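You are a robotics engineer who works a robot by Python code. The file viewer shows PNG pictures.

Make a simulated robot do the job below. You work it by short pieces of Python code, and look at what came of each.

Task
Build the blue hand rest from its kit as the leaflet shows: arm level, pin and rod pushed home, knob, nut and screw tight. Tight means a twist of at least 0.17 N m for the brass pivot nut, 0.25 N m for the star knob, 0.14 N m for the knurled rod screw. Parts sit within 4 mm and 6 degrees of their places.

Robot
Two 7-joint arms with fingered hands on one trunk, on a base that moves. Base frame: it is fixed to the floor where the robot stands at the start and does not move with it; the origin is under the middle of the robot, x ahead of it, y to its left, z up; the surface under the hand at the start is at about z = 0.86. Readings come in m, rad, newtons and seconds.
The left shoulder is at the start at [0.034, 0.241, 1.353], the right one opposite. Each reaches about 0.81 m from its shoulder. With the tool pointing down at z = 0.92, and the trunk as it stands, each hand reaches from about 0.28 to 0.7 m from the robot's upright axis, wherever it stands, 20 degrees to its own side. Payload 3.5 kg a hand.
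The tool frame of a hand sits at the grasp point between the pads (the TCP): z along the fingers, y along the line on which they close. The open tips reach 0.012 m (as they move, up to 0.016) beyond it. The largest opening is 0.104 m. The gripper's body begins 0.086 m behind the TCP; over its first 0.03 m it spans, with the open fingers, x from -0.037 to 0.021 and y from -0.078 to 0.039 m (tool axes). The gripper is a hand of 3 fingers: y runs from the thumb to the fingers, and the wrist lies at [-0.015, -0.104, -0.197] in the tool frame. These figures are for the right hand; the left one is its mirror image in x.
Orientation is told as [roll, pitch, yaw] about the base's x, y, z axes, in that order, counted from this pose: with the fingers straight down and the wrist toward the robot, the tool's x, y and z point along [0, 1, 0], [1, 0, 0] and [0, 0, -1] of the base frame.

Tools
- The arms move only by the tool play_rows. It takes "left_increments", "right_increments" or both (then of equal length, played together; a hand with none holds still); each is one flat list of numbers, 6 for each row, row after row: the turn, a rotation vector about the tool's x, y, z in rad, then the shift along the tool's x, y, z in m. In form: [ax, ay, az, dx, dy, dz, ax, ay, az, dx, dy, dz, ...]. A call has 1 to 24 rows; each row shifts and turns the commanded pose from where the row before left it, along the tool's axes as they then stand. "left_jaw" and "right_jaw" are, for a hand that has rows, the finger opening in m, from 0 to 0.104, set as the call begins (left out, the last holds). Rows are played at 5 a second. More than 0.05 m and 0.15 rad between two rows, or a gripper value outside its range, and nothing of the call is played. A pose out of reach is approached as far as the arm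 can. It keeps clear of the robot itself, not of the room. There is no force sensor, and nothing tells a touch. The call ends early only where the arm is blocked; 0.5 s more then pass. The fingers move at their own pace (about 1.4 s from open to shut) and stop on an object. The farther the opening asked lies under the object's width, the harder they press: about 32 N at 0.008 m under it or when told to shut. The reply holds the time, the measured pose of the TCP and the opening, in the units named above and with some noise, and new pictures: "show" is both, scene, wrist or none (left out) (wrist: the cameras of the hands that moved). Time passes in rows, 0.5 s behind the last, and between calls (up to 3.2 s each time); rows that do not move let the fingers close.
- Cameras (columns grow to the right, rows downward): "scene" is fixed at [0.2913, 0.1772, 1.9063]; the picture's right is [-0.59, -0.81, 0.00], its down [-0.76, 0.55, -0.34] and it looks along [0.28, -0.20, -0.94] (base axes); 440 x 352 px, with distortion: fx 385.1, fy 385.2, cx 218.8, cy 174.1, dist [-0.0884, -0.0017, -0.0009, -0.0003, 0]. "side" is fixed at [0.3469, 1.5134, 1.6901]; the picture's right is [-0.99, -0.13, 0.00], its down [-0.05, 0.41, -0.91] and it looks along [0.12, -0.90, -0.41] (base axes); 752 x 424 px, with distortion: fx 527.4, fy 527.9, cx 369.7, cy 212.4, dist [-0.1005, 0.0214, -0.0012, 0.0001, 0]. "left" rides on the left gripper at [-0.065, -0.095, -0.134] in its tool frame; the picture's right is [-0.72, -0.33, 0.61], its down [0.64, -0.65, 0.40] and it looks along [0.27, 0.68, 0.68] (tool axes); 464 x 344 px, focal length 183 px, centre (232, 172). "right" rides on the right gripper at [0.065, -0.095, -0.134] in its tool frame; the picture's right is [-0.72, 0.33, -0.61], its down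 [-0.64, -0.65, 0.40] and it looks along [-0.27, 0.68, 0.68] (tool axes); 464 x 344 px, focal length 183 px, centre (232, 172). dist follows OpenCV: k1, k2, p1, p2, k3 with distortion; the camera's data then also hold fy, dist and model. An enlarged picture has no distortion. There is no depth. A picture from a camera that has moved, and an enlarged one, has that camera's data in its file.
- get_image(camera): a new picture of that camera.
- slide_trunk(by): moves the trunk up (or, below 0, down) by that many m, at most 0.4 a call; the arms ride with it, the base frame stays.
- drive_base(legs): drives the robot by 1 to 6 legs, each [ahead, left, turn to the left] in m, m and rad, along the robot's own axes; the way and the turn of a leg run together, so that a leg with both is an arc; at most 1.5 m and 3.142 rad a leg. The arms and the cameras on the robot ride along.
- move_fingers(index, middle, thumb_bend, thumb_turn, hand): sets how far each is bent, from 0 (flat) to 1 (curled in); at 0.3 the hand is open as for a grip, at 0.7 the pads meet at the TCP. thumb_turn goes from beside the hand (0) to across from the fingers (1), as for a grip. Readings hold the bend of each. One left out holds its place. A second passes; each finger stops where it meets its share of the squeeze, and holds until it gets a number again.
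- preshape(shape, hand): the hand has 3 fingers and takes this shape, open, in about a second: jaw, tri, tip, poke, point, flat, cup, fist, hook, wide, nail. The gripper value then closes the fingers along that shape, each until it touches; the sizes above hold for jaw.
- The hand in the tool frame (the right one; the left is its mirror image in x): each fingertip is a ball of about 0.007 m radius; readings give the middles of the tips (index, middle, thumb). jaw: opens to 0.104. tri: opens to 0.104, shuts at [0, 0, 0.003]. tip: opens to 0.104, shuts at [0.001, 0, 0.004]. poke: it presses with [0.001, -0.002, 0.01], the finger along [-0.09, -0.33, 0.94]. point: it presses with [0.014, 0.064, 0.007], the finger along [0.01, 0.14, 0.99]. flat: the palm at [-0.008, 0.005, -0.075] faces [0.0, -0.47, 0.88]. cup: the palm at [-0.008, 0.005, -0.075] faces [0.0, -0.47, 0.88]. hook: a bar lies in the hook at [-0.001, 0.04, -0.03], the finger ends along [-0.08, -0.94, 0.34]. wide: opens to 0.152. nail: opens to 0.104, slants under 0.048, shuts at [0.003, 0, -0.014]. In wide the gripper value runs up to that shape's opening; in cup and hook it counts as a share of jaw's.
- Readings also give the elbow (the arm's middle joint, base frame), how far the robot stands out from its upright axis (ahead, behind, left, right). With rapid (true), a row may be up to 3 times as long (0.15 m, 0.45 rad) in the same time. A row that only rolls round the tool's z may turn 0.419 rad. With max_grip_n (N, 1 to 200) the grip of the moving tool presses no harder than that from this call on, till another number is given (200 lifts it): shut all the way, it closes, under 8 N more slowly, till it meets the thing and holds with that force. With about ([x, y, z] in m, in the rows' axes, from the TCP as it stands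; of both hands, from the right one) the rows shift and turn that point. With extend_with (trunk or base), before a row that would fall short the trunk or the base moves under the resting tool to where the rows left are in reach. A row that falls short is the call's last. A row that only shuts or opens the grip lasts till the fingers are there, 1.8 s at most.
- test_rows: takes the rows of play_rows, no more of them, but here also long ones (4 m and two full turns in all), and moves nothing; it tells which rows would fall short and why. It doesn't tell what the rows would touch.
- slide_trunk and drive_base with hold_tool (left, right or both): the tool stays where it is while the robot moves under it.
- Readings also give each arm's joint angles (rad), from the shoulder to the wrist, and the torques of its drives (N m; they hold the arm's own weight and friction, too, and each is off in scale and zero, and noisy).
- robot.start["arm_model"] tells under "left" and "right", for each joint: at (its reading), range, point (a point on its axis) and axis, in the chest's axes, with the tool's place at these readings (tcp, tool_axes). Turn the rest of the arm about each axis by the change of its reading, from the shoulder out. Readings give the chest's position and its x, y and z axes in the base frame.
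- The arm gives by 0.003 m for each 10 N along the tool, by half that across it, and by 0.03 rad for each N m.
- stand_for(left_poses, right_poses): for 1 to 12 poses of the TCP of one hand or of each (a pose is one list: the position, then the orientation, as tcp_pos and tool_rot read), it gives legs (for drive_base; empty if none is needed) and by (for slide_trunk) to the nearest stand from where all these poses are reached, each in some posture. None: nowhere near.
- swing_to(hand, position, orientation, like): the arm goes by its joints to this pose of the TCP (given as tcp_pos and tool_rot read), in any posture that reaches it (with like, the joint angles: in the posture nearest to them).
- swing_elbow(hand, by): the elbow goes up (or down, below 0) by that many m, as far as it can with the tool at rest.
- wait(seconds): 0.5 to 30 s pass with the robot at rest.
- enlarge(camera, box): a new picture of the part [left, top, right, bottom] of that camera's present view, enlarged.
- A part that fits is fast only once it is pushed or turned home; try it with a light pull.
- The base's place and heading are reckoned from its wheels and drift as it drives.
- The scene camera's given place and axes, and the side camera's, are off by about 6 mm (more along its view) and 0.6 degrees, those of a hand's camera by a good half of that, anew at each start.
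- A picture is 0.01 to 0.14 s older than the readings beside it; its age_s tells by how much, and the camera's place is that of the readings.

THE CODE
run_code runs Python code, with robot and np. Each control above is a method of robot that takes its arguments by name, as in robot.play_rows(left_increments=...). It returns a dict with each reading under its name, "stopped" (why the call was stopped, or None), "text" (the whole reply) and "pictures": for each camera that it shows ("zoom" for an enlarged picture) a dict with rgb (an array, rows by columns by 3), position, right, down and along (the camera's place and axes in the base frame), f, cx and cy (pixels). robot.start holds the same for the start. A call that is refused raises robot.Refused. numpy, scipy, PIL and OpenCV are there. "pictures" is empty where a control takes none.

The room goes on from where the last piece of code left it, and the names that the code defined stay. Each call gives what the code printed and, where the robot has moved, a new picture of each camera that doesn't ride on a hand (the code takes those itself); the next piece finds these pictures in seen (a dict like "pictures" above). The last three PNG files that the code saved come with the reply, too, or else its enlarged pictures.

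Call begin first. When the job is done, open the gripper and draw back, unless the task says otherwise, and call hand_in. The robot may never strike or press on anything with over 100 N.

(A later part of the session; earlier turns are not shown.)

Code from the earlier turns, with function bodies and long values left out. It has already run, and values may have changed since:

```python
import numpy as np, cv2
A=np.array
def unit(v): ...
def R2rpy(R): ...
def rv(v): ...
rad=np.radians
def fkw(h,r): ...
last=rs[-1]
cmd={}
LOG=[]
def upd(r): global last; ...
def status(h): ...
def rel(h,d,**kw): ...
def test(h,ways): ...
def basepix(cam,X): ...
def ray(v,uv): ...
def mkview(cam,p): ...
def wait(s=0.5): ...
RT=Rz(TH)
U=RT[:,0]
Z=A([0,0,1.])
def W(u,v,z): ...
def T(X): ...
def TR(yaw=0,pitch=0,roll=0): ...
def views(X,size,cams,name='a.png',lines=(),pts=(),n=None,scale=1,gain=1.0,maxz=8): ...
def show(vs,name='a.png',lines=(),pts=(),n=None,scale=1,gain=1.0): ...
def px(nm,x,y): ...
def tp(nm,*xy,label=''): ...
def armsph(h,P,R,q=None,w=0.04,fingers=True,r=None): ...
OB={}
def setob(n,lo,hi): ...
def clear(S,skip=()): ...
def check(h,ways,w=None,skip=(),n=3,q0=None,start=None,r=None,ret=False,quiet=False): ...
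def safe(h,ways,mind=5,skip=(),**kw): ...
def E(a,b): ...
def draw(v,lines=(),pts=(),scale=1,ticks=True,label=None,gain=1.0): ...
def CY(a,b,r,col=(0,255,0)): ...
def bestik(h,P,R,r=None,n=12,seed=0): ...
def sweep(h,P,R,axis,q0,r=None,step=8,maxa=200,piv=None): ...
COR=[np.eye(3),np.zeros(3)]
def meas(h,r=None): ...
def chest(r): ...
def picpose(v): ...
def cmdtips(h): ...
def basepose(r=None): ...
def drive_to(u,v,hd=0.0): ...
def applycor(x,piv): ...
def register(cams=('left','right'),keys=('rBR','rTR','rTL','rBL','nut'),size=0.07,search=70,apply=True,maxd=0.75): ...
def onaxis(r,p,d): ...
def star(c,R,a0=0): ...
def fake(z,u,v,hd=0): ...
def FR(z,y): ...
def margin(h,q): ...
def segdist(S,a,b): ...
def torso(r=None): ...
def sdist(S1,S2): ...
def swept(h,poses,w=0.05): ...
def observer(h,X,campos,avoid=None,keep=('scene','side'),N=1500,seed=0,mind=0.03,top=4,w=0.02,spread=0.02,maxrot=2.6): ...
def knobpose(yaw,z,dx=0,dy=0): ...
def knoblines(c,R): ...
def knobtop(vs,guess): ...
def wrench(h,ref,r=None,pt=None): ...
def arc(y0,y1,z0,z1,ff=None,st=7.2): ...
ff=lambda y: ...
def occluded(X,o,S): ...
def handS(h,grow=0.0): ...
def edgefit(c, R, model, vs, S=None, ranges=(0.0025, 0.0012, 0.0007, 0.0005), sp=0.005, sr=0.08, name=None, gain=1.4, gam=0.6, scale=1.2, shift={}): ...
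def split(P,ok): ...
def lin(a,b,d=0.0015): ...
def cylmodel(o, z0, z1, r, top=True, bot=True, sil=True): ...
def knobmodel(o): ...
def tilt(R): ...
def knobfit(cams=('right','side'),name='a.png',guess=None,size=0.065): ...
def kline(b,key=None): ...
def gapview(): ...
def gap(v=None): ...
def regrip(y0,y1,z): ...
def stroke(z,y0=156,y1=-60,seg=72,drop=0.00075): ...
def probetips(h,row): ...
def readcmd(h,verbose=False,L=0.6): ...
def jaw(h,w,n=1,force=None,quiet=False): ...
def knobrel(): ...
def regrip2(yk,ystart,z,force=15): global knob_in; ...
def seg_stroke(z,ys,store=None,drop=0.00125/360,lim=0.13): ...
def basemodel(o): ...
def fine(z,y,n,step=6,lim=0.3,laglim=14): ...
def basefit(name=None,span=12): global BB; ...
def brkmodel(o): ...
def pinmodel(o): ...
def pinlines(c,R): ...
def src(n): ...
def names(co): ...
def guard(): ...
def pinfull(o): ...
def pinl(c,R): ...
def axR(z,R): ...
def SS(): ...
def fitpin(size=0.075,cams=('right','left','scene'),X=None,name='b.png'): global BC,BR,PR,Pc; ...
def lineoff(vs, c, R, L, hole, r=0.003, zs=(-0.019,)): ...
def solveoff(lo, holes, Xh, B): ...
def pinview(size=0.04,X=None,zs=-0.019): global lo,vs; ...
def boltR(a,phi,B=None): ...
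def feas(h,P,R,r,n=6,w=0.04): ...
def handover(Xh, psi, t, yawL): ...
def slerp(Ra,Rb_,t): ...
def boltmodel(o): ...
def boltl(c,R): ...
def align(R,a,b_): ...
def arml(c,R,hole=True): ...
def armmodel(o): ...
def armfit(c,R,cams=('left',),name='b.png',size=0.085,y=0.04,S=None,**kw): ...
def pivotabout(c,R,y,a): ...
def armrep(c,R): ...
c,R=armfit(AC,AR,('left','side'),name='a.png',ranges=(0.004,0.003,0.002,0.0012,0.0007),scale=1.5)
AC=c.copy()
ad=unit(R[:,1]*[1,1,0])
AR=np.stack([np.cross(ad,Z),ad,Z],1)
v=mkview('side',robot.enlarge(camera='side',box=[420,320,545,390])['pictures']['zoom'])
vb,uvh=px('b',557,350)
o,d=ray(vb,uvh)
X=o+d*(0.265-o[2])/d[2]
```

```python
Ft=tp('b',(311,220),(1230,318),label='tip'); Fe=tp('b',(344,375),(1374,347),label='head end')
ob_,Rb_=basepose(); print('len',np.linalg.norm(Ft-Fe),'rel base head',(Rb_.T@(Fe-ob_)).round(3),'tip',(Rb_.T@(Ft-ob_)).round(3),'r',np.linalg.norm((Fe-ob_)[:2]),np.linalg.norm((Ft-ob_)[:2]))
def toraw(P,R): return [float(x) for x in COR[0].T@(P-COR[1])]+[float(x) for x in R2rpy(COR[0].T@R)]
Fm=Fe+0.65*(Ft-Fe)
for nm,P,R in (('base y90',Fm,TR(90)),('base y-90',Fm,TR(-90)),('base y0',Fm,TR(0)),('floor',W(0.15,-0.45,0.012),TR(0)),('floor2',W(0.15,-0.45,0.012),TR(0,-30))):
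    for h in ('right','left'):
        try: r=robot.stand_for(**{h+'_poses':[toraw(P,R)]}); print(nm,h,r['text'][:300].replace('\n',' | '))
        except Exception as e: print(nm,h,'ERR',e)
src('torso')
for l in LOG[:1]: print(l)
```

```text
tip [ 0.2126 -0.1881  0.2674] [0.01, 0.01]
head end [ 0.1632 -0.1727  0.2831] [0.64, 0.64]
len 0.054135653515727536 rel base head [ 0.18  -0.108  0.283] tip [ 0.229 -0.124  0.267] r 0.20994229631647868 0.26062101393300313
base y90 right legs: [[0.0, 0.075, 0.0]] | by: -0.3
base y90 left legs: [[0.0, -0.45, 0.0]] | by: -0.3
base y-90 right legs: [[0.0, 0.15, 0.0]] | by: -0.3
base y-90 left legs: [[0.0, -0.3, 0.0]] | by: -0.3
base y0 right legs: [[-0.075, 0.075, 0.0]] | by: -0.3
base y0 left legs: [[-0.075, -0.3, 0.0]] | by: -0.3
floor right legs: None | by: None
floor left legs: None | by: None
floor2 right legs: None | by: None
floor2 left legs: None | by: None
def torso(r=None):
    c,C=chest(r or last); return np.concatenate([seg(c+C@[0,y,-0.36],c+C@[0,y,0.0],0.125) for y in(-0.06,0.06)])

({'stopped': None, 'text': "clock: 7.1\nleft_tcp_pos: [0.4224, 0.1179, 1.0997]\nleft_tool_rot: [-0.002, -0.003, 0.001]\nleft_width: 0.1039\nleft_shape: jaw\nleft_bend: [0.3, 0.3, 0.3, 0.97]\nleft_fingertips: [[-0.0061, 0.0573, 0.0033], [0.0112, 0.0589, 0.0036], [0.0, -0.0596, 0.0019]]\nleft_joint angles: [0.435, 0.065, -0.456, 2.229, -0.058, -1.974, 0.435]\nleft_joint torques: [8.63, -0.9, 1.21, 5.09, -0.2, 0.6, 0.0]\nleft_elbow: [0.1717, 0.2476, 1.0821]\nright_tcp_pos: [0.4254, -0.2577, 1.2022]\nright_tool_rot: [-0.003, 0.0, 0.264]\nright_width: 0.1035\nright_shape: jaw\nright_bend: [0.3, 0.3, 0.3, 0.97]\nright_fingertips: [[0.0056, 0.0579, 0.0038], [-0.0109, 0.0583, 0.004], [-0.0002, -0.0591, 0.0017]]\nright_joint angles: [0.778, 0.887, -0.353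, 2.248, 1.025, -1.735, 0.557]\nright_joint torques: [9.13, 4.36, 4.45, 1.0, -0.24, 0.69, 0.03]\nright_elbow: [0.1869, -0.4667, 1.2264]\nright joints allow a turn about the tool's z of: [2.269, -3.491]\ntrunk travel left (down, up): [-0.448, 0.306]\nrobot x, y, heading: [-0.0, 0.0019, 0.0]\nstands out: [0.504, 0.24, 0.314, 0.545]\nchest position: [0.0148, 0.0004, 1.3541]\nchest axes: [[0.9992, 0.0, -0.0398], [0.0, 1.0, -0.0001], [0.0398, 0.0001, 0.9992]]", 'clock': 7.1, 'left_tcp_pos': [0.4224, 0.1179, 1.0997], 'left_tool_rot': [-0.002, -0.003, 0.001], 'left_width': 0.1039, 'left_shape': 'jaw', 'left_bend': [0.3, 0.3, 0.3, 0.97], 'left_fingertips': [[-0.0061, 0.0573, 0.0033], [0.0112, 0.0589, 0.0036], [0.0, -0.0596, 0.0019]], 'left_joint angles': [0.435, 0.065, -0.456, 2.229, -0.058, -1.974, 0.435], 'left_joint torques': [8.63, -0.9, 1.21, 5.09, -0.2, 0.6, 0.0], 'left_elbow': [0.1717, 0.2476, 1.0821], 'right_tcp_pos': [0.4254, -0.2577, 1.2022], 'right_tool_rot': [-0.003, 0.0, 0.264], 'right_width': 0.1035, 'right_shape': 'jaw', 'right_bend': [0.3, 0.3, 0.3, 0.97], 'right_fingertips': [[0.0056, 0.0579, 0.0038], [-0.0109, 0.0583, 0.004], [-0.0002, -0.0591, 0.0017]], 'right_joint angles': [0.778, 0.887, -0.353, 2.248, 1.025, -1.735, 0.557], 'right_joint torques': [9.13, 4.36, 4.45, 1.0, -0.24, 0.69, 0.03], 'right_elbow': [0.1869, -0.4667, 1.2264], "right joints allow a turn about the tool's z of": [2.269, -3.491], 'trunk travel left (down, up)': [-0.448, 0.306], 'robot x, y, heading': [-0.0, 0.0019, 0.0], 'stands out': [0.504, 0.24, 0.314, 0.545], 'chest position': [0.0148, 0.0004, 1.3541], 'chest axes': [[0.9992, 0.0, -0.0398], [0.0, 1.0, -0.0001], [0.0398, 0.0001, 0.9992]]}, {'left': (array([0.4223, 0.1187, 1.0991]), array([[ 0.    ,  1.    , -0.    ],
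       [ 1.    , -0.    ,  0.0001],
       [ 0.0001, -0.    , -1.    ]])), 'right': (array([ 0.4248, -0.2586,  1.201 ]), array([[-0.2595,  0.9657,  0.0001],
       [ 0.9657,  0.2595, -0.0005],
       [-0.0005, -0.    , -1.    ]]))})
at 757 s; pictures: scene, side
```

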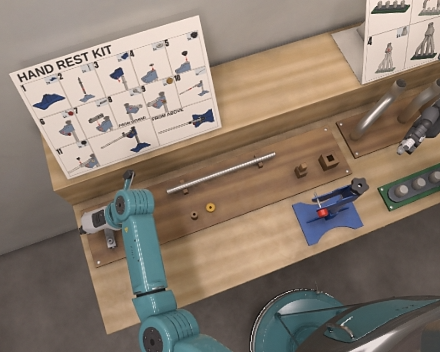

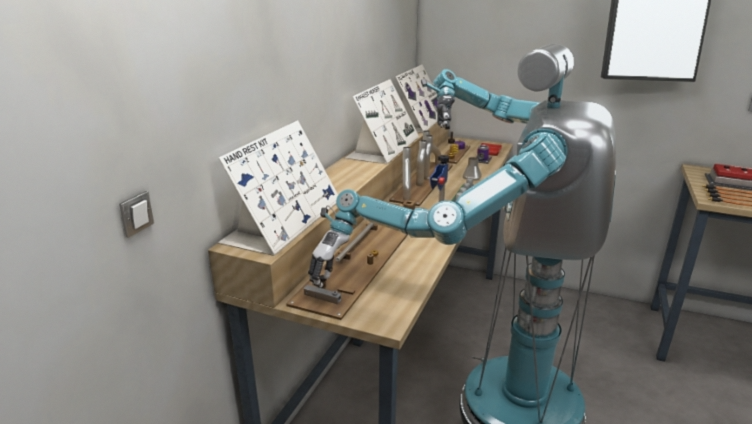

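```python
import time
fb=unit(Ft-Fe); fh=unit(fb*[1,1,0]); fl=np.cross(Z,fh)
print('dir',T(fb).round(3))
def RF(lean,side=1,roll=0):
    # y across the shaft (side=+1: fingers on the robot's left), z down, lean>0: wrist farther out
    y=fl*side; z=-Z*np.cos(rad(lean))-fh*np.sin(rad(lean)); R=np.stack([np.cross(y,z),y,z],1)
    return rv(fh*rad(roll))@R
def sf(h,P,R):
    r=robot.stand_for(**{h+'_poses':[toraw(P,R)]}); return r['legs'],r['by']
t0=time.time()
for lean in (-20,0,20,40,60):
    for side in (1,-1):
        out=[]
        for s in (0.042,0.06,0.08,0.11):
            l,b_=sf('right',Fe+fb*0.042+fh*(s-0.042),RF(lean,side)); out.append('None' if l is None else ('OK%.2f'%b_ if not l else str(l[0][:2])))
        print(lean,side,out,round(time.time()-t0))
```

```text
dir [ 0.913 -0.285 -0.291]
-20 1 ['[0.0, 0.075]', 'OK-0.30', 'OK-0.30', 'OK-0.30'] 1
-20 -1 ['[0.0, 0.225]', '[0.0, 0.15]', '[0.0, 0.15]', '[0.0, 0.15]'] 3
0 1 ['[0.0, 0.075]', 'OK-0.30', 'OK-0.30', 'OK-0.30'] 4
0 -1 ['[0.0, 0.15]', '[0.0, 0.15]', '[0.0, 0.075]', '[0.0, 0.075]'] 6
20 1 ['[0.0, 0.075]', 'OK-0.30', 'OK-0.30', 'OK-0.30'] 7
20 -1 ['[0.0, 0.075]', '[0.0, 0.0]', '[0.0, 0.0]', '[0.0, 0.0]'] 9
40 1 ['[0.0, -0.3]', '[0.0, -0.3]', '[0.0, -0.3]', '[0.075, -0.45]'] 10
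40 -1 ['[0.0, 0.075]', '[0.0, 0.0]', '[0.0, 0.0]', '[0.0, 0.075]'] 12
60 1 ['None', 'None', 'None', 'None'] 13
60 -1 ['None', 'None', 'None', 'None'] 14
at 757 s; pictures: scene, side
```

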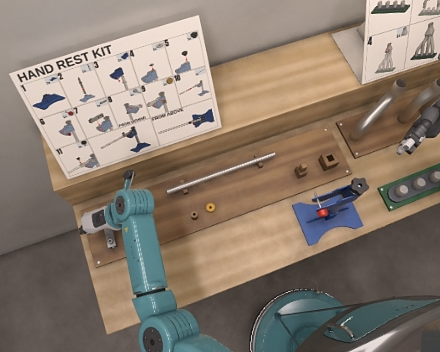

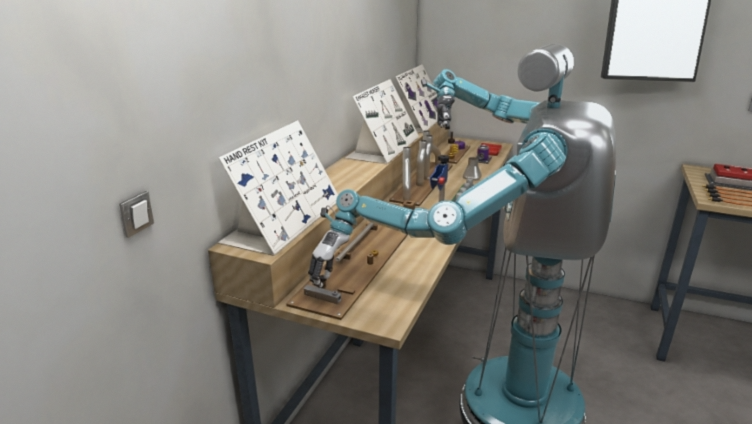

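```python
def ok(P,R,h='right'):
    l,b_=sf(h,P,R); return l is not None and len(l)==0
def bis(f,a,b_,n=6):
    # f(a) False, f(b) True
    if not f(b_): return None
    if f(a): return a
    for i in range(n):
        m=(a+b_)/2
        if f(m): b_=m
        else: a=m
    return b_
t0=time.time()
for lean in (-20,0,20,30):
    for roll in (0,-20,20):
        R=RF(lean,1,roll)
        s=bis(lambda s:ok(Fe+fb*s-R[:,2]*0.003,R),0.03,0.075,5)
        print('lean',lean,'roll',roll,'min s',None if s is None else round(s*1000,1),round(time.time()-t0))
R=RF(0)
for s in (0.006,0.02,0.035,0.045):
    dz=bis(lambda dz:ok(Fe+fb*s+Z*dz-R[:,2]*0.003,R),-0.002,0.05,6); print('s',s,'min dz',None if dz is None else round(dz*1000,1))
```

```text
lean -20 roll 0 min s 46.9 4
lean -20 roll -20 min s None 4
lean -20 roll 20 min s 44.1 7
lean 0 roll 0 min s 44.1 9
lean 0 roll -20 min s None 9
lean 0 roll 20 min s 44.1 12
lean 20 roll 0 min s 44.1 14
lean 20 roll -20 min s None 14
lean 20 roll 20 min s None 15
lean 30 roll 0 min s None 15
lean 30 roll -20 min s None 15
lean 30 roll 20 min s None 16
s 0.006 min dz 2.1
s 0.02 min dz 6.1
s 0.035 min dz 11.0
s 0.045 min dz -2.0
at 757 s; pictures: scene, side
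```

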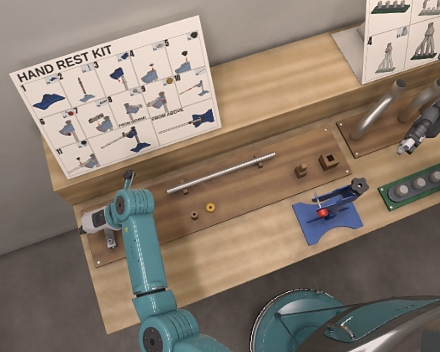

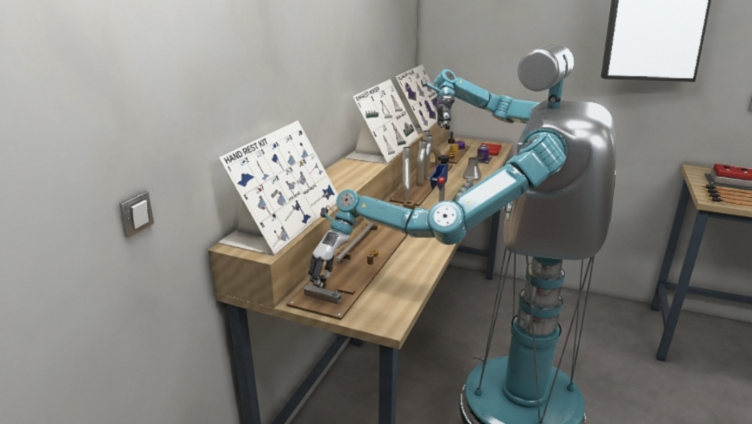

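```python
setob('apron',(0.284,-1.3,0.73),(0.85,0.53,0.851)); setob('leg',(0.285,0.42,0.0),(0.37,0.53,0.8))
OB['armp']=(T(AC+ad*0.045)+A([0,0,0.004]),A([0.057,0.016,0.015]))
ob_,Rb_=basepose()
def BP(x,y,z): return ob_+Rb_@A([x,y,z])
Pq,Rq=cmd['left']
wl=[(Pq+Z*0.07-U*0.04,slerp(Rq,TR(0),0.2)),(W(0.35,0.50,1.02),TR(10)),(BP(0.16,0.56,0.98),TR(0)),(BP(0.14,0.46,0.80),TR(-30)),(BP(0.16,0.32,0.63),TR(-60))]
print(test('left',wl)); check('left',wl,n=4)
Pq,Rq=cmd['right']
wr=[(BP(0.36,-0.30,1.20),slerp(Rq,TR(60),0.5)),(BP(0.28,-0.46,1.08),TR(50)),(BP(0.15,-0.52,0.98),TR(40)),(BP(0.14,-0.44,0.80),TR(55)),(BP(0.16,-0.32,0.63),TR(72))]
print(test('right',wr)); check('right',wr,n=4)
```

```text
every row is in reach
left fingertips at the last pose, as now bent (base frame): [[0.203, 0.184, 0.626], [0.22, 0.189, 0.626], [0.199, 0.234, 0.627]]
clear [(36, ('fingers', 'armp'), '1/48'), (43, ('fingers', 'screw'), '1/48'), (62, ('fingers', 'blk2'), '1/48'), (65, ('fingers', 'mat'), '1/48')] ik err 0.0 q [ 0.52  1.02 -1.98  1.43  1.18  0.37 -0.49]
right hand would fall short: row 4, 5, 6, 7 (row 4: joint 6, 7 at its end (1 is at the shoulder); short by 0.107 m and 0.576 rad; another posture of the arm reaches the last pose; with extend_with the robot looks for a place from which the rows are in reach)
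right fingertips at the last pose, as now bent (base frame): [[0.047, -0.401, 0.626], [0.048, -0.418, 0.677], [0.037, -0.419, 0.627]]
clear [(100, ('fingers', 'knobtop'), '1/52'), (105, ('flange', 'apron'), '52/52'), (105, ('wrist', 'apron'), '52/52'), (105, ('wrist', 'table'), '52/52')] ik err 504.6 q [ 0.37  1.05 -1.7   1.37 -2.85 -0.3  -2.99]
at 757 s; pictures: scene, side
```

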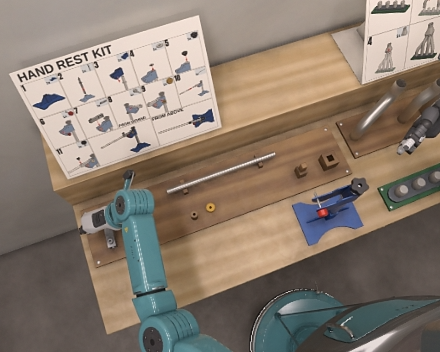

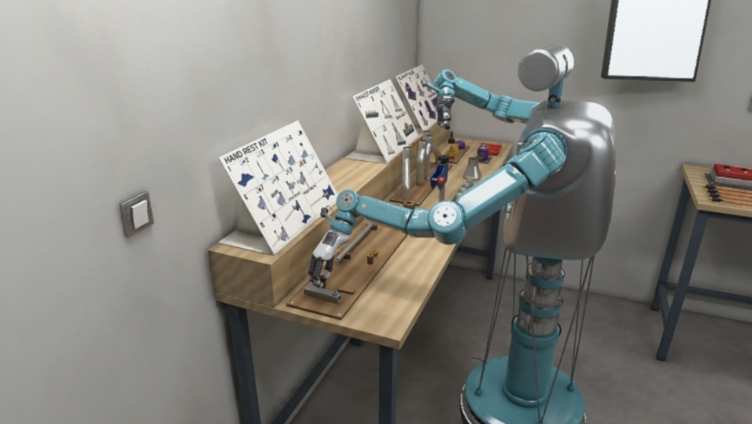

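```python
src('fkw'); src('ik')
def qpose(h,q,r=None):
    r=r or last; return fkw(h,dict(r,**{h+'_joint angles':list(q)}))
q0=A(last['right_joint angles']); print(q0)
Pt,Rt=BP(0.2,-0.52,1.0),TR(45)
qs=[q for q in bestik('right',Pt,Rt,None,30) if q[5]<0]
qs.sort(key=lambda q:np.linalg.norm(q-q0)); print([q.round(2) for q in qs[:3]])
q1=qs[0]
jw=[qpose('right',q0+(q1-q0)*t) for t in np.linspace(0,1,9)[1:]]
for P,R in jw: print((Rb_.T@(P-ob_)).round(3),T(R[:,2]).round(2))
wr=jw+[(BP(0.15,-0.50,0.92),TR(48)),(BP(0.14,-0.44,0.80),TR(55)),(BP(0.16,-0.32,0.63),TR(72))]
print(test('right',wr)); check('right',wr,n=4)
```

```text
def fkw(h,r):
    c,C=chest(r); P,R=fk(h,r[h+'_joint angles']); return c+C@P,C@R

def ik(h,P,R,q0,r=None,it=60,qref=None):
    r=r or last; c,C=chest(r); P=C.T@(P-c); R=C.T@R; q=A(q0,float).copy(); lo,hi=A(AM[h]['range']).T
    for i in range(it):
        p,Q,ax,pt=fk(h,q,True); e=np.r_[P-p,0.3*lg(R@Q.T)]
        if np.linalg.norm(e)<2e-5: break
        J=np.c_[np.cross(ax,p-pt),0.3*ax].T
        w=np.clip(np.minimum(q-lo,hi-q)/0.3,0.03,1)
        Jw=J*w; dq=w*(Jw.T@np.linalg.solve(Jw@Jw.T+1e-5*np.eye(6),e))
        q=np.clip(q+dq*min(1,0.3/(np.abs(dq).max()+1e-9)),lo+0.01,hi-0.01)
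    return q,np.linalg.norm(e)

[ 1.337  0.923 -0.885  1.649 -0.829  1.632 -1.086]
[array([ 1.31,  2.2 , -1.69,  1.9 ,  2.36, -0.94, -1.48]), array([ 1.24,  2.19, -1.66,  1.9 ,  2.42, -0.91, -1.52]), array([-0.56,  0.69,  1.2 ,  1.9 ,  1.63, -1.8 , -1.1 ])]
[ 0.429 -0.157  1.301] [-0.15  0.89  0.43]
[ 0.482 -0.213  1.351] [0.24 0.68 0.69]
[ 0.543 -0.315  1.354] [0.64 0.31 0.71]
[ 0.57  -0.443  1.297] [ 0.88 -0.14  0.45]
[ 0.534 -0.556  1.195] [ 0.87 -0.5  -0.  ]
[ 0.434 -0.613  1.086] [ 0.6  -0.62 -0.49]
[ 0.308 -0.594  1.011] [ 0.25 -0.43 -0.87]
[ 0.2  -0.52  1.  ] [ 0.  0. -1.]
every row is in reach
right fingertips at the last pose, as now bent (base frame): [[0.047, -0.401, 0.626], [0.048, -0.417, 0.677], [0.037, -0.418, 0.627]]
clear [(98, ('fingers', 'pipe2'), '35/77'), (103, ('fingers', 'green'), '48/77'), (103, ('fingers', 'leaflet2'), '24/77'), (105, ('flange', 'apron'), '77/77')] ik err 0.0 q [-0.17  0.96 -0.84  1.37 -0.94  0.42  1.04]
at 757 s; pictures: scene, side
```

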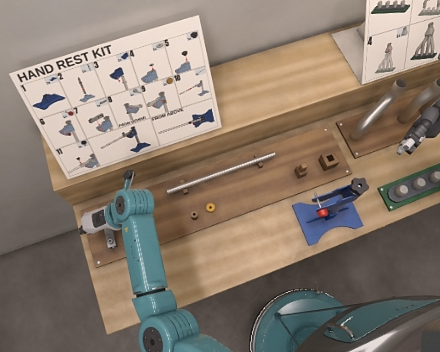

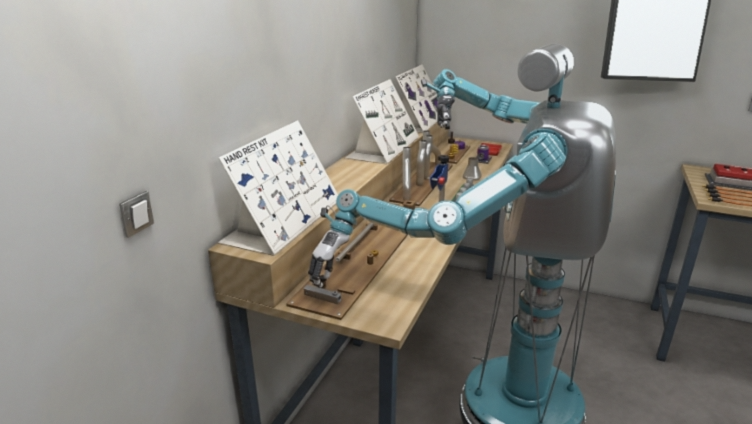

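```python
safe('left',wl,step=0.025,ang=0.1,mind=20)
jaw('left',0.01)
safe('right',wr,step=0.025,ang=0.1,mind=30)
Fm=(Fe+Ft)/2
vs=views(Fm,0.12,['scene','side','left','right'],name='a.png',scale=1.2,gain=1.5,n=2,lines=boltl(Fe,axR(fb,RT[:,[1,2,0]])))
```

```text
clear [(36, ('fingers', 'armp'), '1/48'), (43, ('fingers', 'screw'), '1/48'), (62, ('fingers', 'blk2'), '1/48')] ik err 0.0 q [ 0.52  1.02 -1.98  1.43  1.18  0.37 -0.49]
!! off clock: 764.8
left_tcp_pos: [0.2182, 0.341, 0.7885]
left_tool_rot: [0.002, 0.002, -0.82]
left_width: 0.0331
left_shape: tri
left_bend: [0.57, 0.57, 0.57, 1.0]
left_fingertips: [[-0.0099, 0.0243, 0.0044], [0.0089, 0.0235, 0.0039], [0.0009, -0.0252, 0.0033]]
left_joint angles: [2.128, 2.56, -2.566, 1.866, 1.63, -0.777, -1.337]
left_joint torques: [-4.45, -3.32, 4.16, 4.1, 0.6, 0.2, 0.06]
left_elbow: 
left t 764.8 p [0.2156 0.3414 0.7885] rpy [  0.1   0.1 -47. ] err mm [ 13.6 131.2 158.5] deg [ 0.16 -0.05 28.07] w 0.0331 q [ 2.13  2.56 -2.57  1.87  1.63 -0.78 -1.34]
Traceback (most recent call last):
  File "code167", line 1, in <module>
    safe('left',wl,step=0.025,ang=0.1,mind=20)
    ~~~~^^^^^^^^^^^^^^^^^^^^^^^^^^^^^^^^^^^^^^
  File "code42", line 7, in safe
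    return path(h,ways,**kw)
  File "code7", line 59, in path
    print('!! off',r['text'][:400]); status(h); raise RuntimeError('move ended off its aim')
                                                ^^^^^^^^^^^^^^^^^^^^^^^^^^^^^^^^^^^^^^^^^^^^
RuntimeError: move ended off its aim
at 765 s; pictures: scene, side
```

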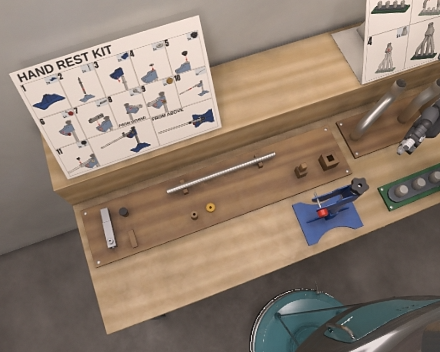

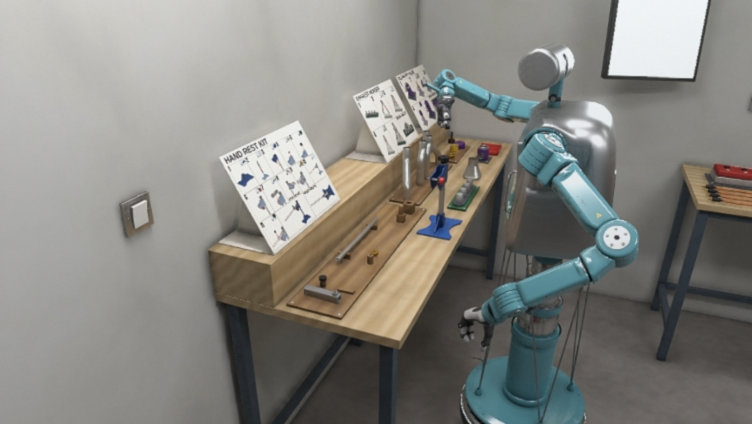

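```python
print(last['text'][-420:]); print(last['stopped'])
readcmd('left',True); status('left')
vs=views((Fe+Ft)/2,0.12,['scene','side'],name='a.png',scale=1.2,gain=1.5,lines=boltl(Fe,axR(fb,RT[:,[1,2,0]])))
q0=A(last['left_joint angles']); Pt,Rt=BP(0.12,0.42,0.68),TR(-45)
qs=bestik('left',Pt,Rt,None,40); qs.sort(key=lambda q:-margin('left',q)); print([q.round(2).tolist() for q in qs[:6]])
```

```text
ues: [11.93, 2.36, 5.44, 0.93, 0.64, -0.29, -0.02]
right_elbow: [0.0881, -0.5699, 1.2193]
left joints allow a turn about the tool's z of: [1.047, 0.0]
trunk travel left (down, up): [-0.361, 0.393]
robot x, y, heading: [-0.0312, -0.0593, -0.256]
stands out: [0.546, 0.24, 0.574, 0.543]
chest position: [-0.0016, -0.062, 1.2672]
chest axes: [[0.9644, -0.251, -0.0829], [0.2519, 0.9678, -0.0001], [0.0803, -0.0208, 0.9966]]
None
left cmd off record by mm [-17.9 130.6 159.2] deg [-0.08  0.08 27.98]
left t 764.8 p [0.2156 0.3414 0.7885] rpy [  0.1   0.1 -47. ] err mm [-3.   0.5 -0.7] deg [ 0.24 -0.09  0.09] w 0.0331 q [ 2.13  2.56 -2.57  1.87  1.63 -0.78 -1.34]
[[-0.34, 1.26, -0.99, 1.48, 0.62, 0.4, -0.01], [-0.35, 1.25, -0.97, 1.48, 0.61, 0.4, 0.0], [-0.51, 0.16, 0.74, 1.48, 1.22, -1.28, -1.86], [-0.6, 0.28, 0.58, 1.48, 1.37, -1.13, -1.81], [-0.47, 0.12, 0.8, 1.48, 1.16, -1.34, -1.89], [-0.63, 1.14, -0.53, 1.48, 0.06, 0.35, 0.42]]
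at 765 s; pictures: scene, side, a.png
```

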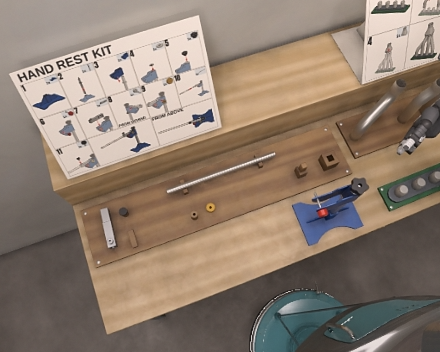

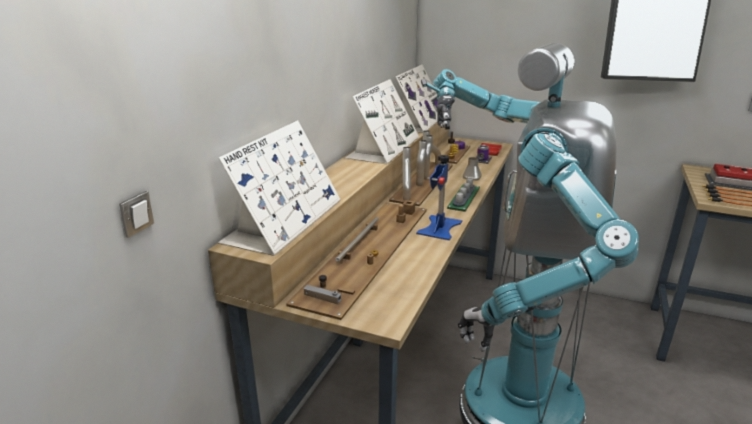

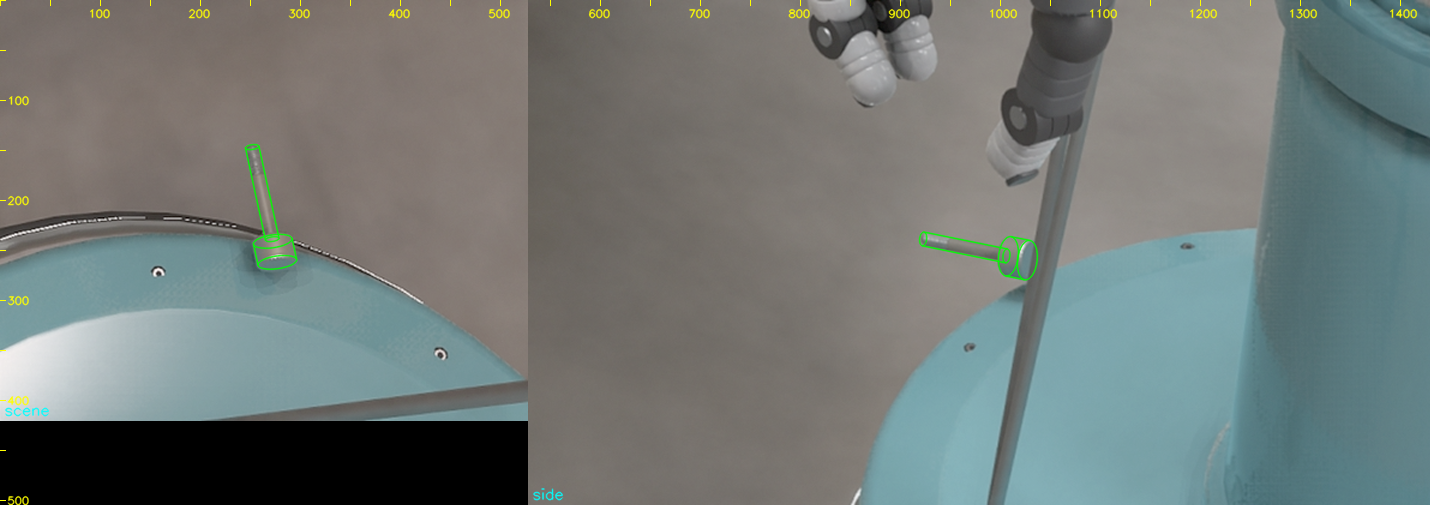

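```python
def elbow(h,by):
    r=upd(robot.swing_elbow(hand=h,by=by)); readcmd(h); print(h,'elbow',(Rb_.T@(COR[0]@A(last[h+'_elbow'])+COR[1]-ob_)).round(3),'q',A(last[h+'_joint angles']).round(2))
safe('left',[(BP(0.16,0.56,0.98),TR(0))],step=0.025,mind=20)
safe('left',[(W(0.30,0.51,1.0),TR(10))],step=0.025,mind=20)
print((Rb_.T@(A(last['left_elbow'])-ob_)).round(3))
```

```text
clear [(107, ('fingers', 'apron'), '2/12'), (107, ('fingers', 'table'), '2/12'), (120, ('palm', 'apron'), '1/12')] ik err 0.0 q [ 1.71  2.53 -1.89  2.09  1.74 -0.78 -0.6 ]
left t 767.1 p [0.263  0.4428 0.9801] rpy [ -0.2   0.1 -15.1] err mm [0.2 0.5 0.1] deg [-0.19  0.17 -0.07] w 0.0331 q [ 1.42  2.45 -1.86  2.09  1.98 -0.55 -0.71]
clear [(132, ('fingers', 'apron'), '6/9'), (132, ('fingers', 'table'), '6/9'), (183, ('fingers', 'leg'), '5/9')] ik err 0.0 q [ 1.15  2.   -1.49  1.96  1.47 -0.5   0.24]
left t 768.9 p [0.4219 0.4157 1.0014] rpy [-0.3  0.3 -4.9] err mm [-0.4  1.3  1.4] deg [-0.26  0.31  0.18] w 0.0331 q [ 1.05  2.   -1.42  1.95  1.51 -0.46  0.23]
[-0.029  0.531  1.325]
at 769 s; pictures: scene, side
```

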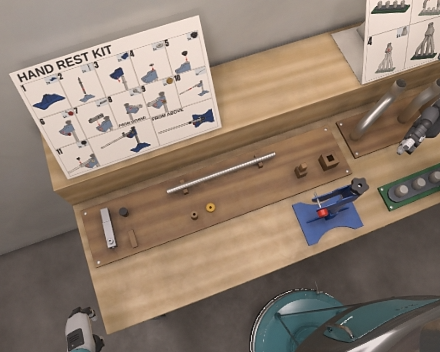

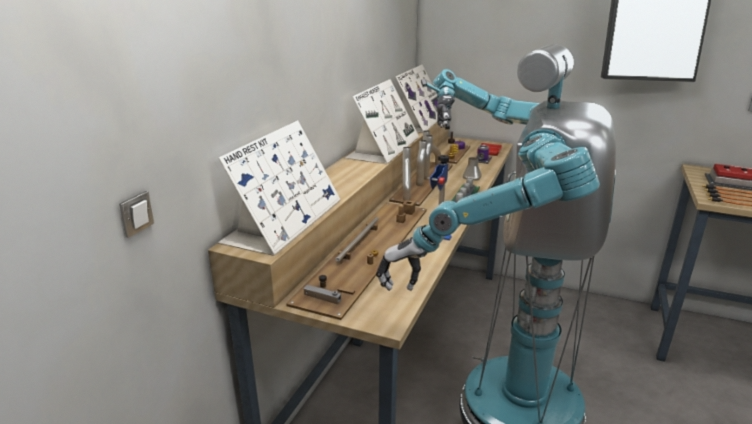

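```python
safe('left',[(W(0.46,0.42,1.02),TR(20))],step=0.025,mind=20)
print((Rb_.T@(A(last['left_elbow'])-ob_)).round(3))
if last['left_joint angles'][1]<1.45:
    elbow('left',-0.15)
    safe('left',[(W(0.30,0.46,0.98),TR(5))],step=0.025,mind=20)
    elbow('left',-0.08)
```

```text
clear [(120, ('fingers', 'armp'), '9/10'), (140, ('fingers', 'apron'), '1/10'), (140, ('fingers', 'table'), '1/10')] ik err 0.0 q [ 1.14  1.45 -1.16  1.85  1.   -1.04  0.89]
left t 771.1 p [0.5541 0.2826 1.0207] rpy [-0.1  0.1  4.9] err mm [ 0.7 -3.4  0.7] deg [-0.07  0.11 -0.02] w 0.0331 q [ 1.15  1.44 -1.17  1.84  1.   -1.04  0.89]
[0.112 0.538 1.243]
left elbow [0.129 0.482 1.092] q [ 0.37  0.89  0.09  1.84  0.67 -1.51  0.44]
clear [(118, ('fingers', 'apron'), '9/9'), (118, ('fingers', 'armp'), '1/9'), (118, ('fingers', 'table'), '9/9')] ik err 0.0 q [-0.39  0.72  0.85  2.09  1.02 -1.4  -0.09]
left t 775.3 p [0.4093 0.3657 0.978 ] rpy [  0.2  -0.3 -10. ] err mm [ 0.  -0.5 -2. ] deg [ 0.11 -0.37  0.08] w 0.0331 q [-0.39  0.71  0.85  2.1   1.02 -1.39 -0.1 ]
left elbow [0.08  0.369 0.989] q [ 0.14  0.34  0.97  2.09  0.66 -1.87 -0.52]
at 777 s; pictures: scene, side
```

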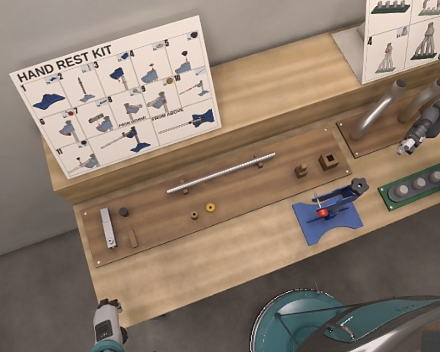

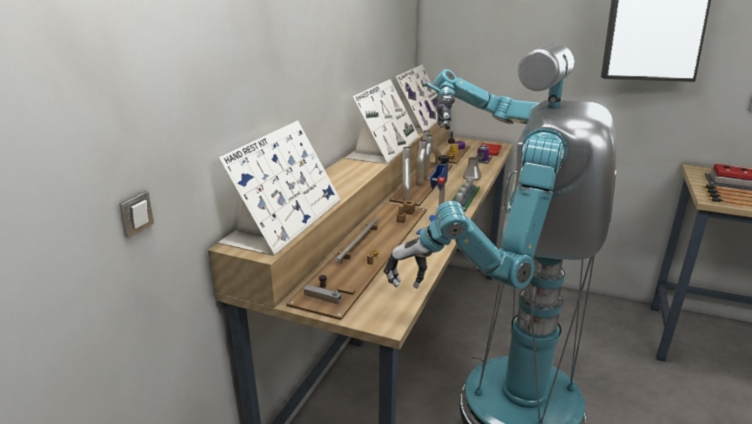

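```python
jaw('left',0.012)
safe('left',[(BP(0.21,0.50,0.92),TR(-5))],step=0.025,mind=20)
safe('left',[(BP(0.20,0.42,0.76),TR(-25))],step=0.025,mind=20)
safe('left',[(BP(0.19,0.32,0.63),TR(-50))],step=0.025,mind=20)
safe('right',jw[:3],step=0.025,ang=0.1,mind=30)
safe('right',jw[3:6],step=0.025,ang=0.1,mind=30)
print((Rb_.T@(A(last['right_elbow'])-ob_)).round(3))
```

```text
left tri w 0.0096 tips [[-9.0, 12.7, 3.4], [8.6, 13.0, 4.2], [0.2, -12.9, 3.3]] [0.65, 0.66, 0.67, 1.0]
clear [(90, ('fingers', 'apron'), '4/7'), (90, ('fingers', 'table'), '4/7'), (135, ('fingers', 'leg'), '6/7')] ik err 0.0 q [-0.13  0.13  1.24  2.17  0.91 -1.85 -0.87]
left t 779.9 p [0.2971 0.3704 0.9194] rpy [  0.1  -0.1 -19.7] err mm [ 1.1 -1.2 -0.6] deg [ 0.07 -0.15  0.34] w 0.0106 q [-0.33  0.2   1.14  2.18  1.03 -1.66 -0.74]
clear [(55, ('fingers', 'apron'), '6/9'), (55, ('fingers', 'table'), '6/9'), (57, ('palm', 'apron'), '8/9')] ik err 0.0 q [-0.38  0.01  0.87  1.87  0.98 -1.38 -1.33]
left t 782.1 p [0.2647 0.2951 0.759 ] rpy [  0.1   0.  -40. ] err mm [-1.3 -1.7 -1. ] deg [ 0.09 -0.07  0.12] w 0.0106 q [-0.58  0.2   0.66  1.87  1.13 -1.1  -1.17]
clear [(59, ('palm', 'apron'), '1/9'), (59, ('palm', 'table'), '1/9'), (60, ('fingers', 'apron'), '1/9')] ik err 0.0 q [-0.41  0.18  0.34  1.43  1.13 -0.99 -1.72]
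left t 783.8 p [0.2315 0.2012 0.6266] rpy [  0.2   0.  -65. ] err mm [ 0.6 -1.4 -3.4] deg [ 0.07 -0.16  0.02] w 0.0106 q [-0.42  0.23  0.27  1.42  1.18 -0.93 -1.7 ]
clear [(106, ('fingers', 'knobtop'), '1/15'), (123, ('fingers', 'posttop'), '1/15'), (132, ('palm', 'knobtop'), '1/15')] ik err 0.0 q [ 0.75  1.27 -0.45  1.75 -0.05  0.63 -0.9 ]
right t 787.7 p [ 0.4098 -0.5017  1.3526] rpy [-141.6   25.9   71.7] err mm [-1.3 -0.4 -1.5] deg [ 0.    0.07 -0.43] w 0.007 q [ 0.74  1.28 -0.45  1.75 -0.04  0.62 -0.92]
clear [(98, ('fingers', 'pipe2'), '20/24'), (103, ('fingers', 'leaflet2'), '9/24'), (139, ('palm', 'pipe2'), '17/24')] ik err 0.0 q [-1.14  1.24  1.19  1.84 -1.7   0.54  1.73]
right t 793.4 p [ 0.2297 -0.7643  1.0862] rpy [-59.5  12.8  36.1] err mm [-1.2 -2.3  0.5] deg [ 0.01  0.01 -0.39] w 0.007 q [-0.39  1.02  0.83  1.83 -1.89  0.93  1.59]
[ 0.005 -0.504  1.13 ]
at 793 s; pictures: scene, side
```

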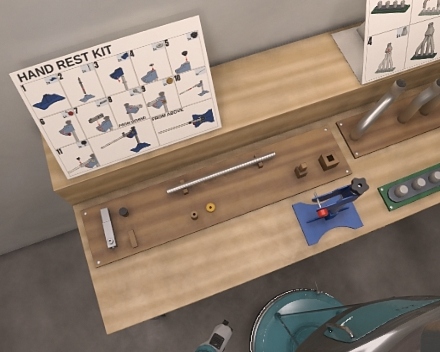

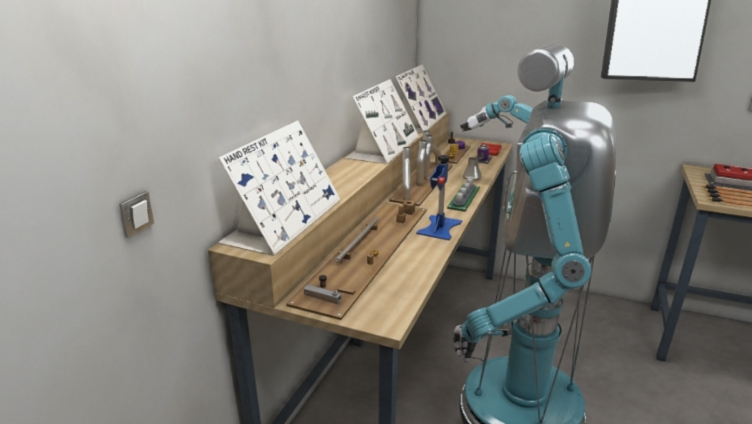

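```python
def RB(P): return (Rb_.T@(P-ob_)).round(3)
q0=A(last['right_joint angles'])
for qt in ([-0.45,0.85,0.3,1.35,-1.89,0.2,1.59],[-0.6,0.8,0.5,1.3,-1.89,0.2,1.59],[-0.6,0.75,0.2,1.2,-1.89,0.2,1.59]):
    P,R=qpose('right',A(qt)); print(RB(P),T(R[:,2]).round(2),T(R[:,1]).round(2),clear(armsph('right',P,R,A(qt),0.01))[:2])
    ws=[qpose('right',q0+(A(qt)-q0)*t) for t in (0.33,0.66,1)]; check('right',ws)
```

```text
[ 0.339 -0.669  0.807] [ 0.33 -0.72 -0.61] [ 0.84  0.52 -0.16] [(-55, 'fingers', 'apron'), (-35, 'fingers', 'table')]
clear [(-55, ('fingers', 'apron'), '17/17'), (-35, ('fingers', 'table'), '17/17'), (-15, ('palm', 'apron'), '17/17')] ik err 0.0 q [-0.33  0.65  0.51  1.35 -1.93  0.42  1.34]
[ 0.255 -0.735  0.814] [ 0.17 -0.79 -0.58] [ 0.91  0.35 -0.21] [(7, 'fingers', 'apron'), (7, 'fingers', 'table')]
clear [(-12, ('fingers', 'apron'), '16/19'), (-12, ('fingers', 'table'), '16/19'), (9, ('palm', 'apron'), '18/19')] ik err 0.0 q [-0.43  0.61  0.71  1.3  -1.94  0.43  1.32]
[ 0.167 -0.648  0.685] [ 0.04 -0.68 -0.73] [ 0.8   0.45 -0.38] [(89, 'fingers', 'apron'), (89, 'palm', 'apron')]
clear [(-39, ('fingers', 'apron'), '16/26'), (-34, ('fingers', 'table'), '16/26'), (-16, ('palm', 'apron'), '17/26')] ik err 0.0 q [-0.5   0.53  0.51  1.2  -1.97  0.44  1.3 ]
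at 793 s; pictures: none, as the robot has not moved
```

```python
Pq,Rq=cmd['right']
ws=[(BP(0.28,-0.66,1.03),slerp(Rq,TR(20),0.35)),(BP(0.12,-0.66,0.92),slerp(Rq,TR(20),0.6)),(BP(0.05,-0.62,0.76),slerp(Rq,TR(20),0.7))]
print(test('right',ws)); check('right',ws)
for w in ws:
    safe('right',[w],step=0.025,ang=0.1,mind=40); print(RB(A(last['right_elbow'])))
```

```text
every row is in reach
right fingertips at the last pose, as now bent (base frame): [[-0.134, -0.669, 0.757], [-0.148, -0.666, 0.809], [-0.153, -0.675, 0.759]]
clear [(131, ('fingers', 'pipe2'), '1/28'), (142, ('fingers', 'apron'), '14/28'), (142, ('fingers', 'table'), '14/28')] ik err 0.0 q [-0.59  0.37  1.17  1.17 -1.61  1.28  0.98]
clear [(131, ('fingers', 'pipe2'), '1/9'), (161, ('fingers', 'green'), '7/9'), (167, ('palm', 'pipe2'), '1/9')] ik err 0.0 q [-0.59  0.78  1.21  1.76 -1.68  1.26  1.57]
right t 795.3 p [ 0.0674 -0.7687  1.0317] rpy [-39.5   4.7  26.9] err mm [-2.3 -0.4  1.7] deg [-0.1   0.02 -0.18] w 0.007 q [-0.59  0.77  1.22  1.76 -1.69  1.26  1.56]
[-0.061 -0.466  1.103]
clear [(142, ('fingers', 'apron'), '5/10'), (142, ('fingers', 'table'), '5/10'), (154, ('fingers', 'green'), '3/10')] ik err 0.0 q [-0.71  0.51  1.32  1.55 -1.57  1.38  1.35]
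right t 797.4 p [-0.0877 -0.7242  0.9204] rpy [-24.7   1.   18.8] err mm [-2.6  3.5  0.4] deg [-0.16 -0.12 -0.16] w 0.007 q [-0.72  0.5   1.32  1.56 -1.56  1.37  1.35]
[-0.126 -0.405  1.087]
clear [(172, ('fingers', 'apron'), '1/9'), (172, ('fingers', 'table'), '1/9'), (194, ('palm', 'apron'), '3/9')] ik err 0.0 q [-0.6   0.38  1.16  1.16 -1.6   1.28  0.98]
right t 799.4 p [-0.1452 -0.6696  0.7632] rpy [-18.7   0.3  15.4] err mm [-2.5  1.7  3.2] deg [-0.27 -0.   -0.14] w 0.007 q [-0.61  0.37  1.16  1.18 -1.6   1.27  0.98]
[-0.112 -0.368  1.049]
at 799 s; pictures: scene, side
```

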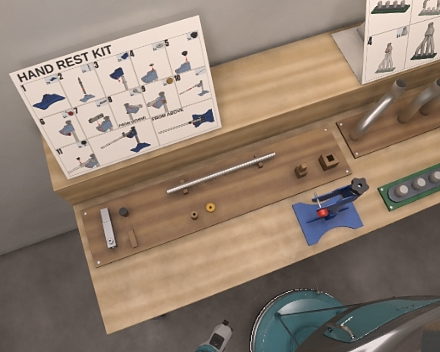

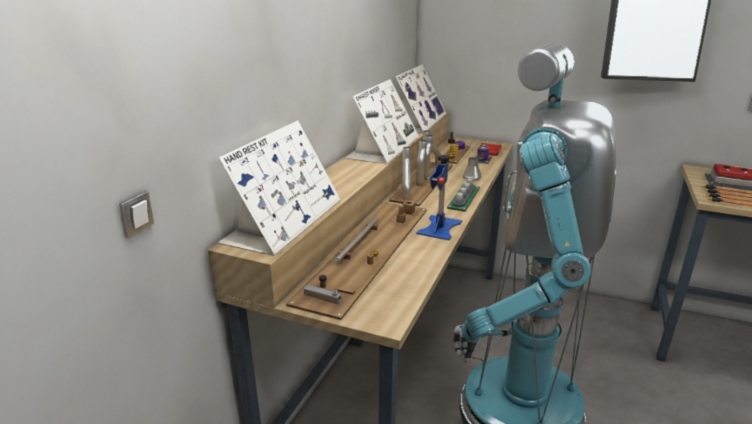

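```python
q0=A(last['right_joint angles']); qt=q0.copy(); qt[5]=0.2; qt[0]-=0.1
ws=[qpose('right',q0+(qt-q0)*t) for t in (0.33,0.66,1)]; print([RB(w[0]) for w in ws])
safe('right',ws,step=0.025,ang=0.1,mind=60)
def swing(h,P,R,like):
    raw=toraw(P,R); r=upd(robot.swing_to(hand=h,position=raw[:3],orientation=raw[3:],like=[float(x) for x in like])); readcmd(h); status(h); return r
q=A(last['right_joint angles']); ql=q.copy(); ql[4]+=np.pi; ql[5]*=-1; ql[6]-=np.pi
print(q.round(2),ql.round(2),[RB(qpose('right',q+(ql-q)*t)[0]) for t in (0,.25,.5,.75,1)])
if abs(q[5])<0.45 and margin('right',ql)>0.1: swing('right',*cmd['right'],ql)
vs=views((Fe+Ft)/2,0.12,['scene','side','left'],name='a.png',scale=1.15,gain=1.5,lines=boltl(Fe,axR(fb,RT[:,[1,2,0]])))
```

```text
[array([ 0.027, -0.695,  0.771]), array([-0.01 , -0.764,  0.802]), array([-0.059, -0.817,  0.853])]
clear [(216, ('fingers', 'apron'), '1/14'), (216, ('fingers', 'table'), '1/14'), (218, ('palm', 'apron'), '1/14')] ik err 0.0 q [-0.48  0.31  1.45  1.18 -1.84  0.44  0.87]
right t 802.3 p [-0.3013 -0.8329  0.8547] rpy [-65.8  11.2 -29.6] err mm [-3.6  1.3  1.3] deg [-0.22 -0.03 -0.19] w 0.007 q [-0.48  0.3   1.45  1.2  -1.84  0.44  0.88]
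[-0.48  0.3   1.45  1.2  -1.84  0.44  0.88] [-0.48  0.3   1.45  1.2   1.3  -0.44 -2.26] [array([-0.061, -0.816,  0.856]), array([-0.072, -0.844,  0.922]), array([-0.121, -0.845,  0.926]), array([-0.126, -0.83 ,  0.88 ]), array([-0.061, -0.817,  0.856])]
right t 806.3 p [-0.2977 -0.8339  0.853 ] rpy [-65.8  11.5 -29.6] err mm [-0.1  0.2 -0.4] deg [-0.05  0.27 -0.17] w 0.007 q [-0.51  0.31  1.4   1.19  1.32 -0.4  -2.23]
at 806 s; pictures: scene, side, a.png
```

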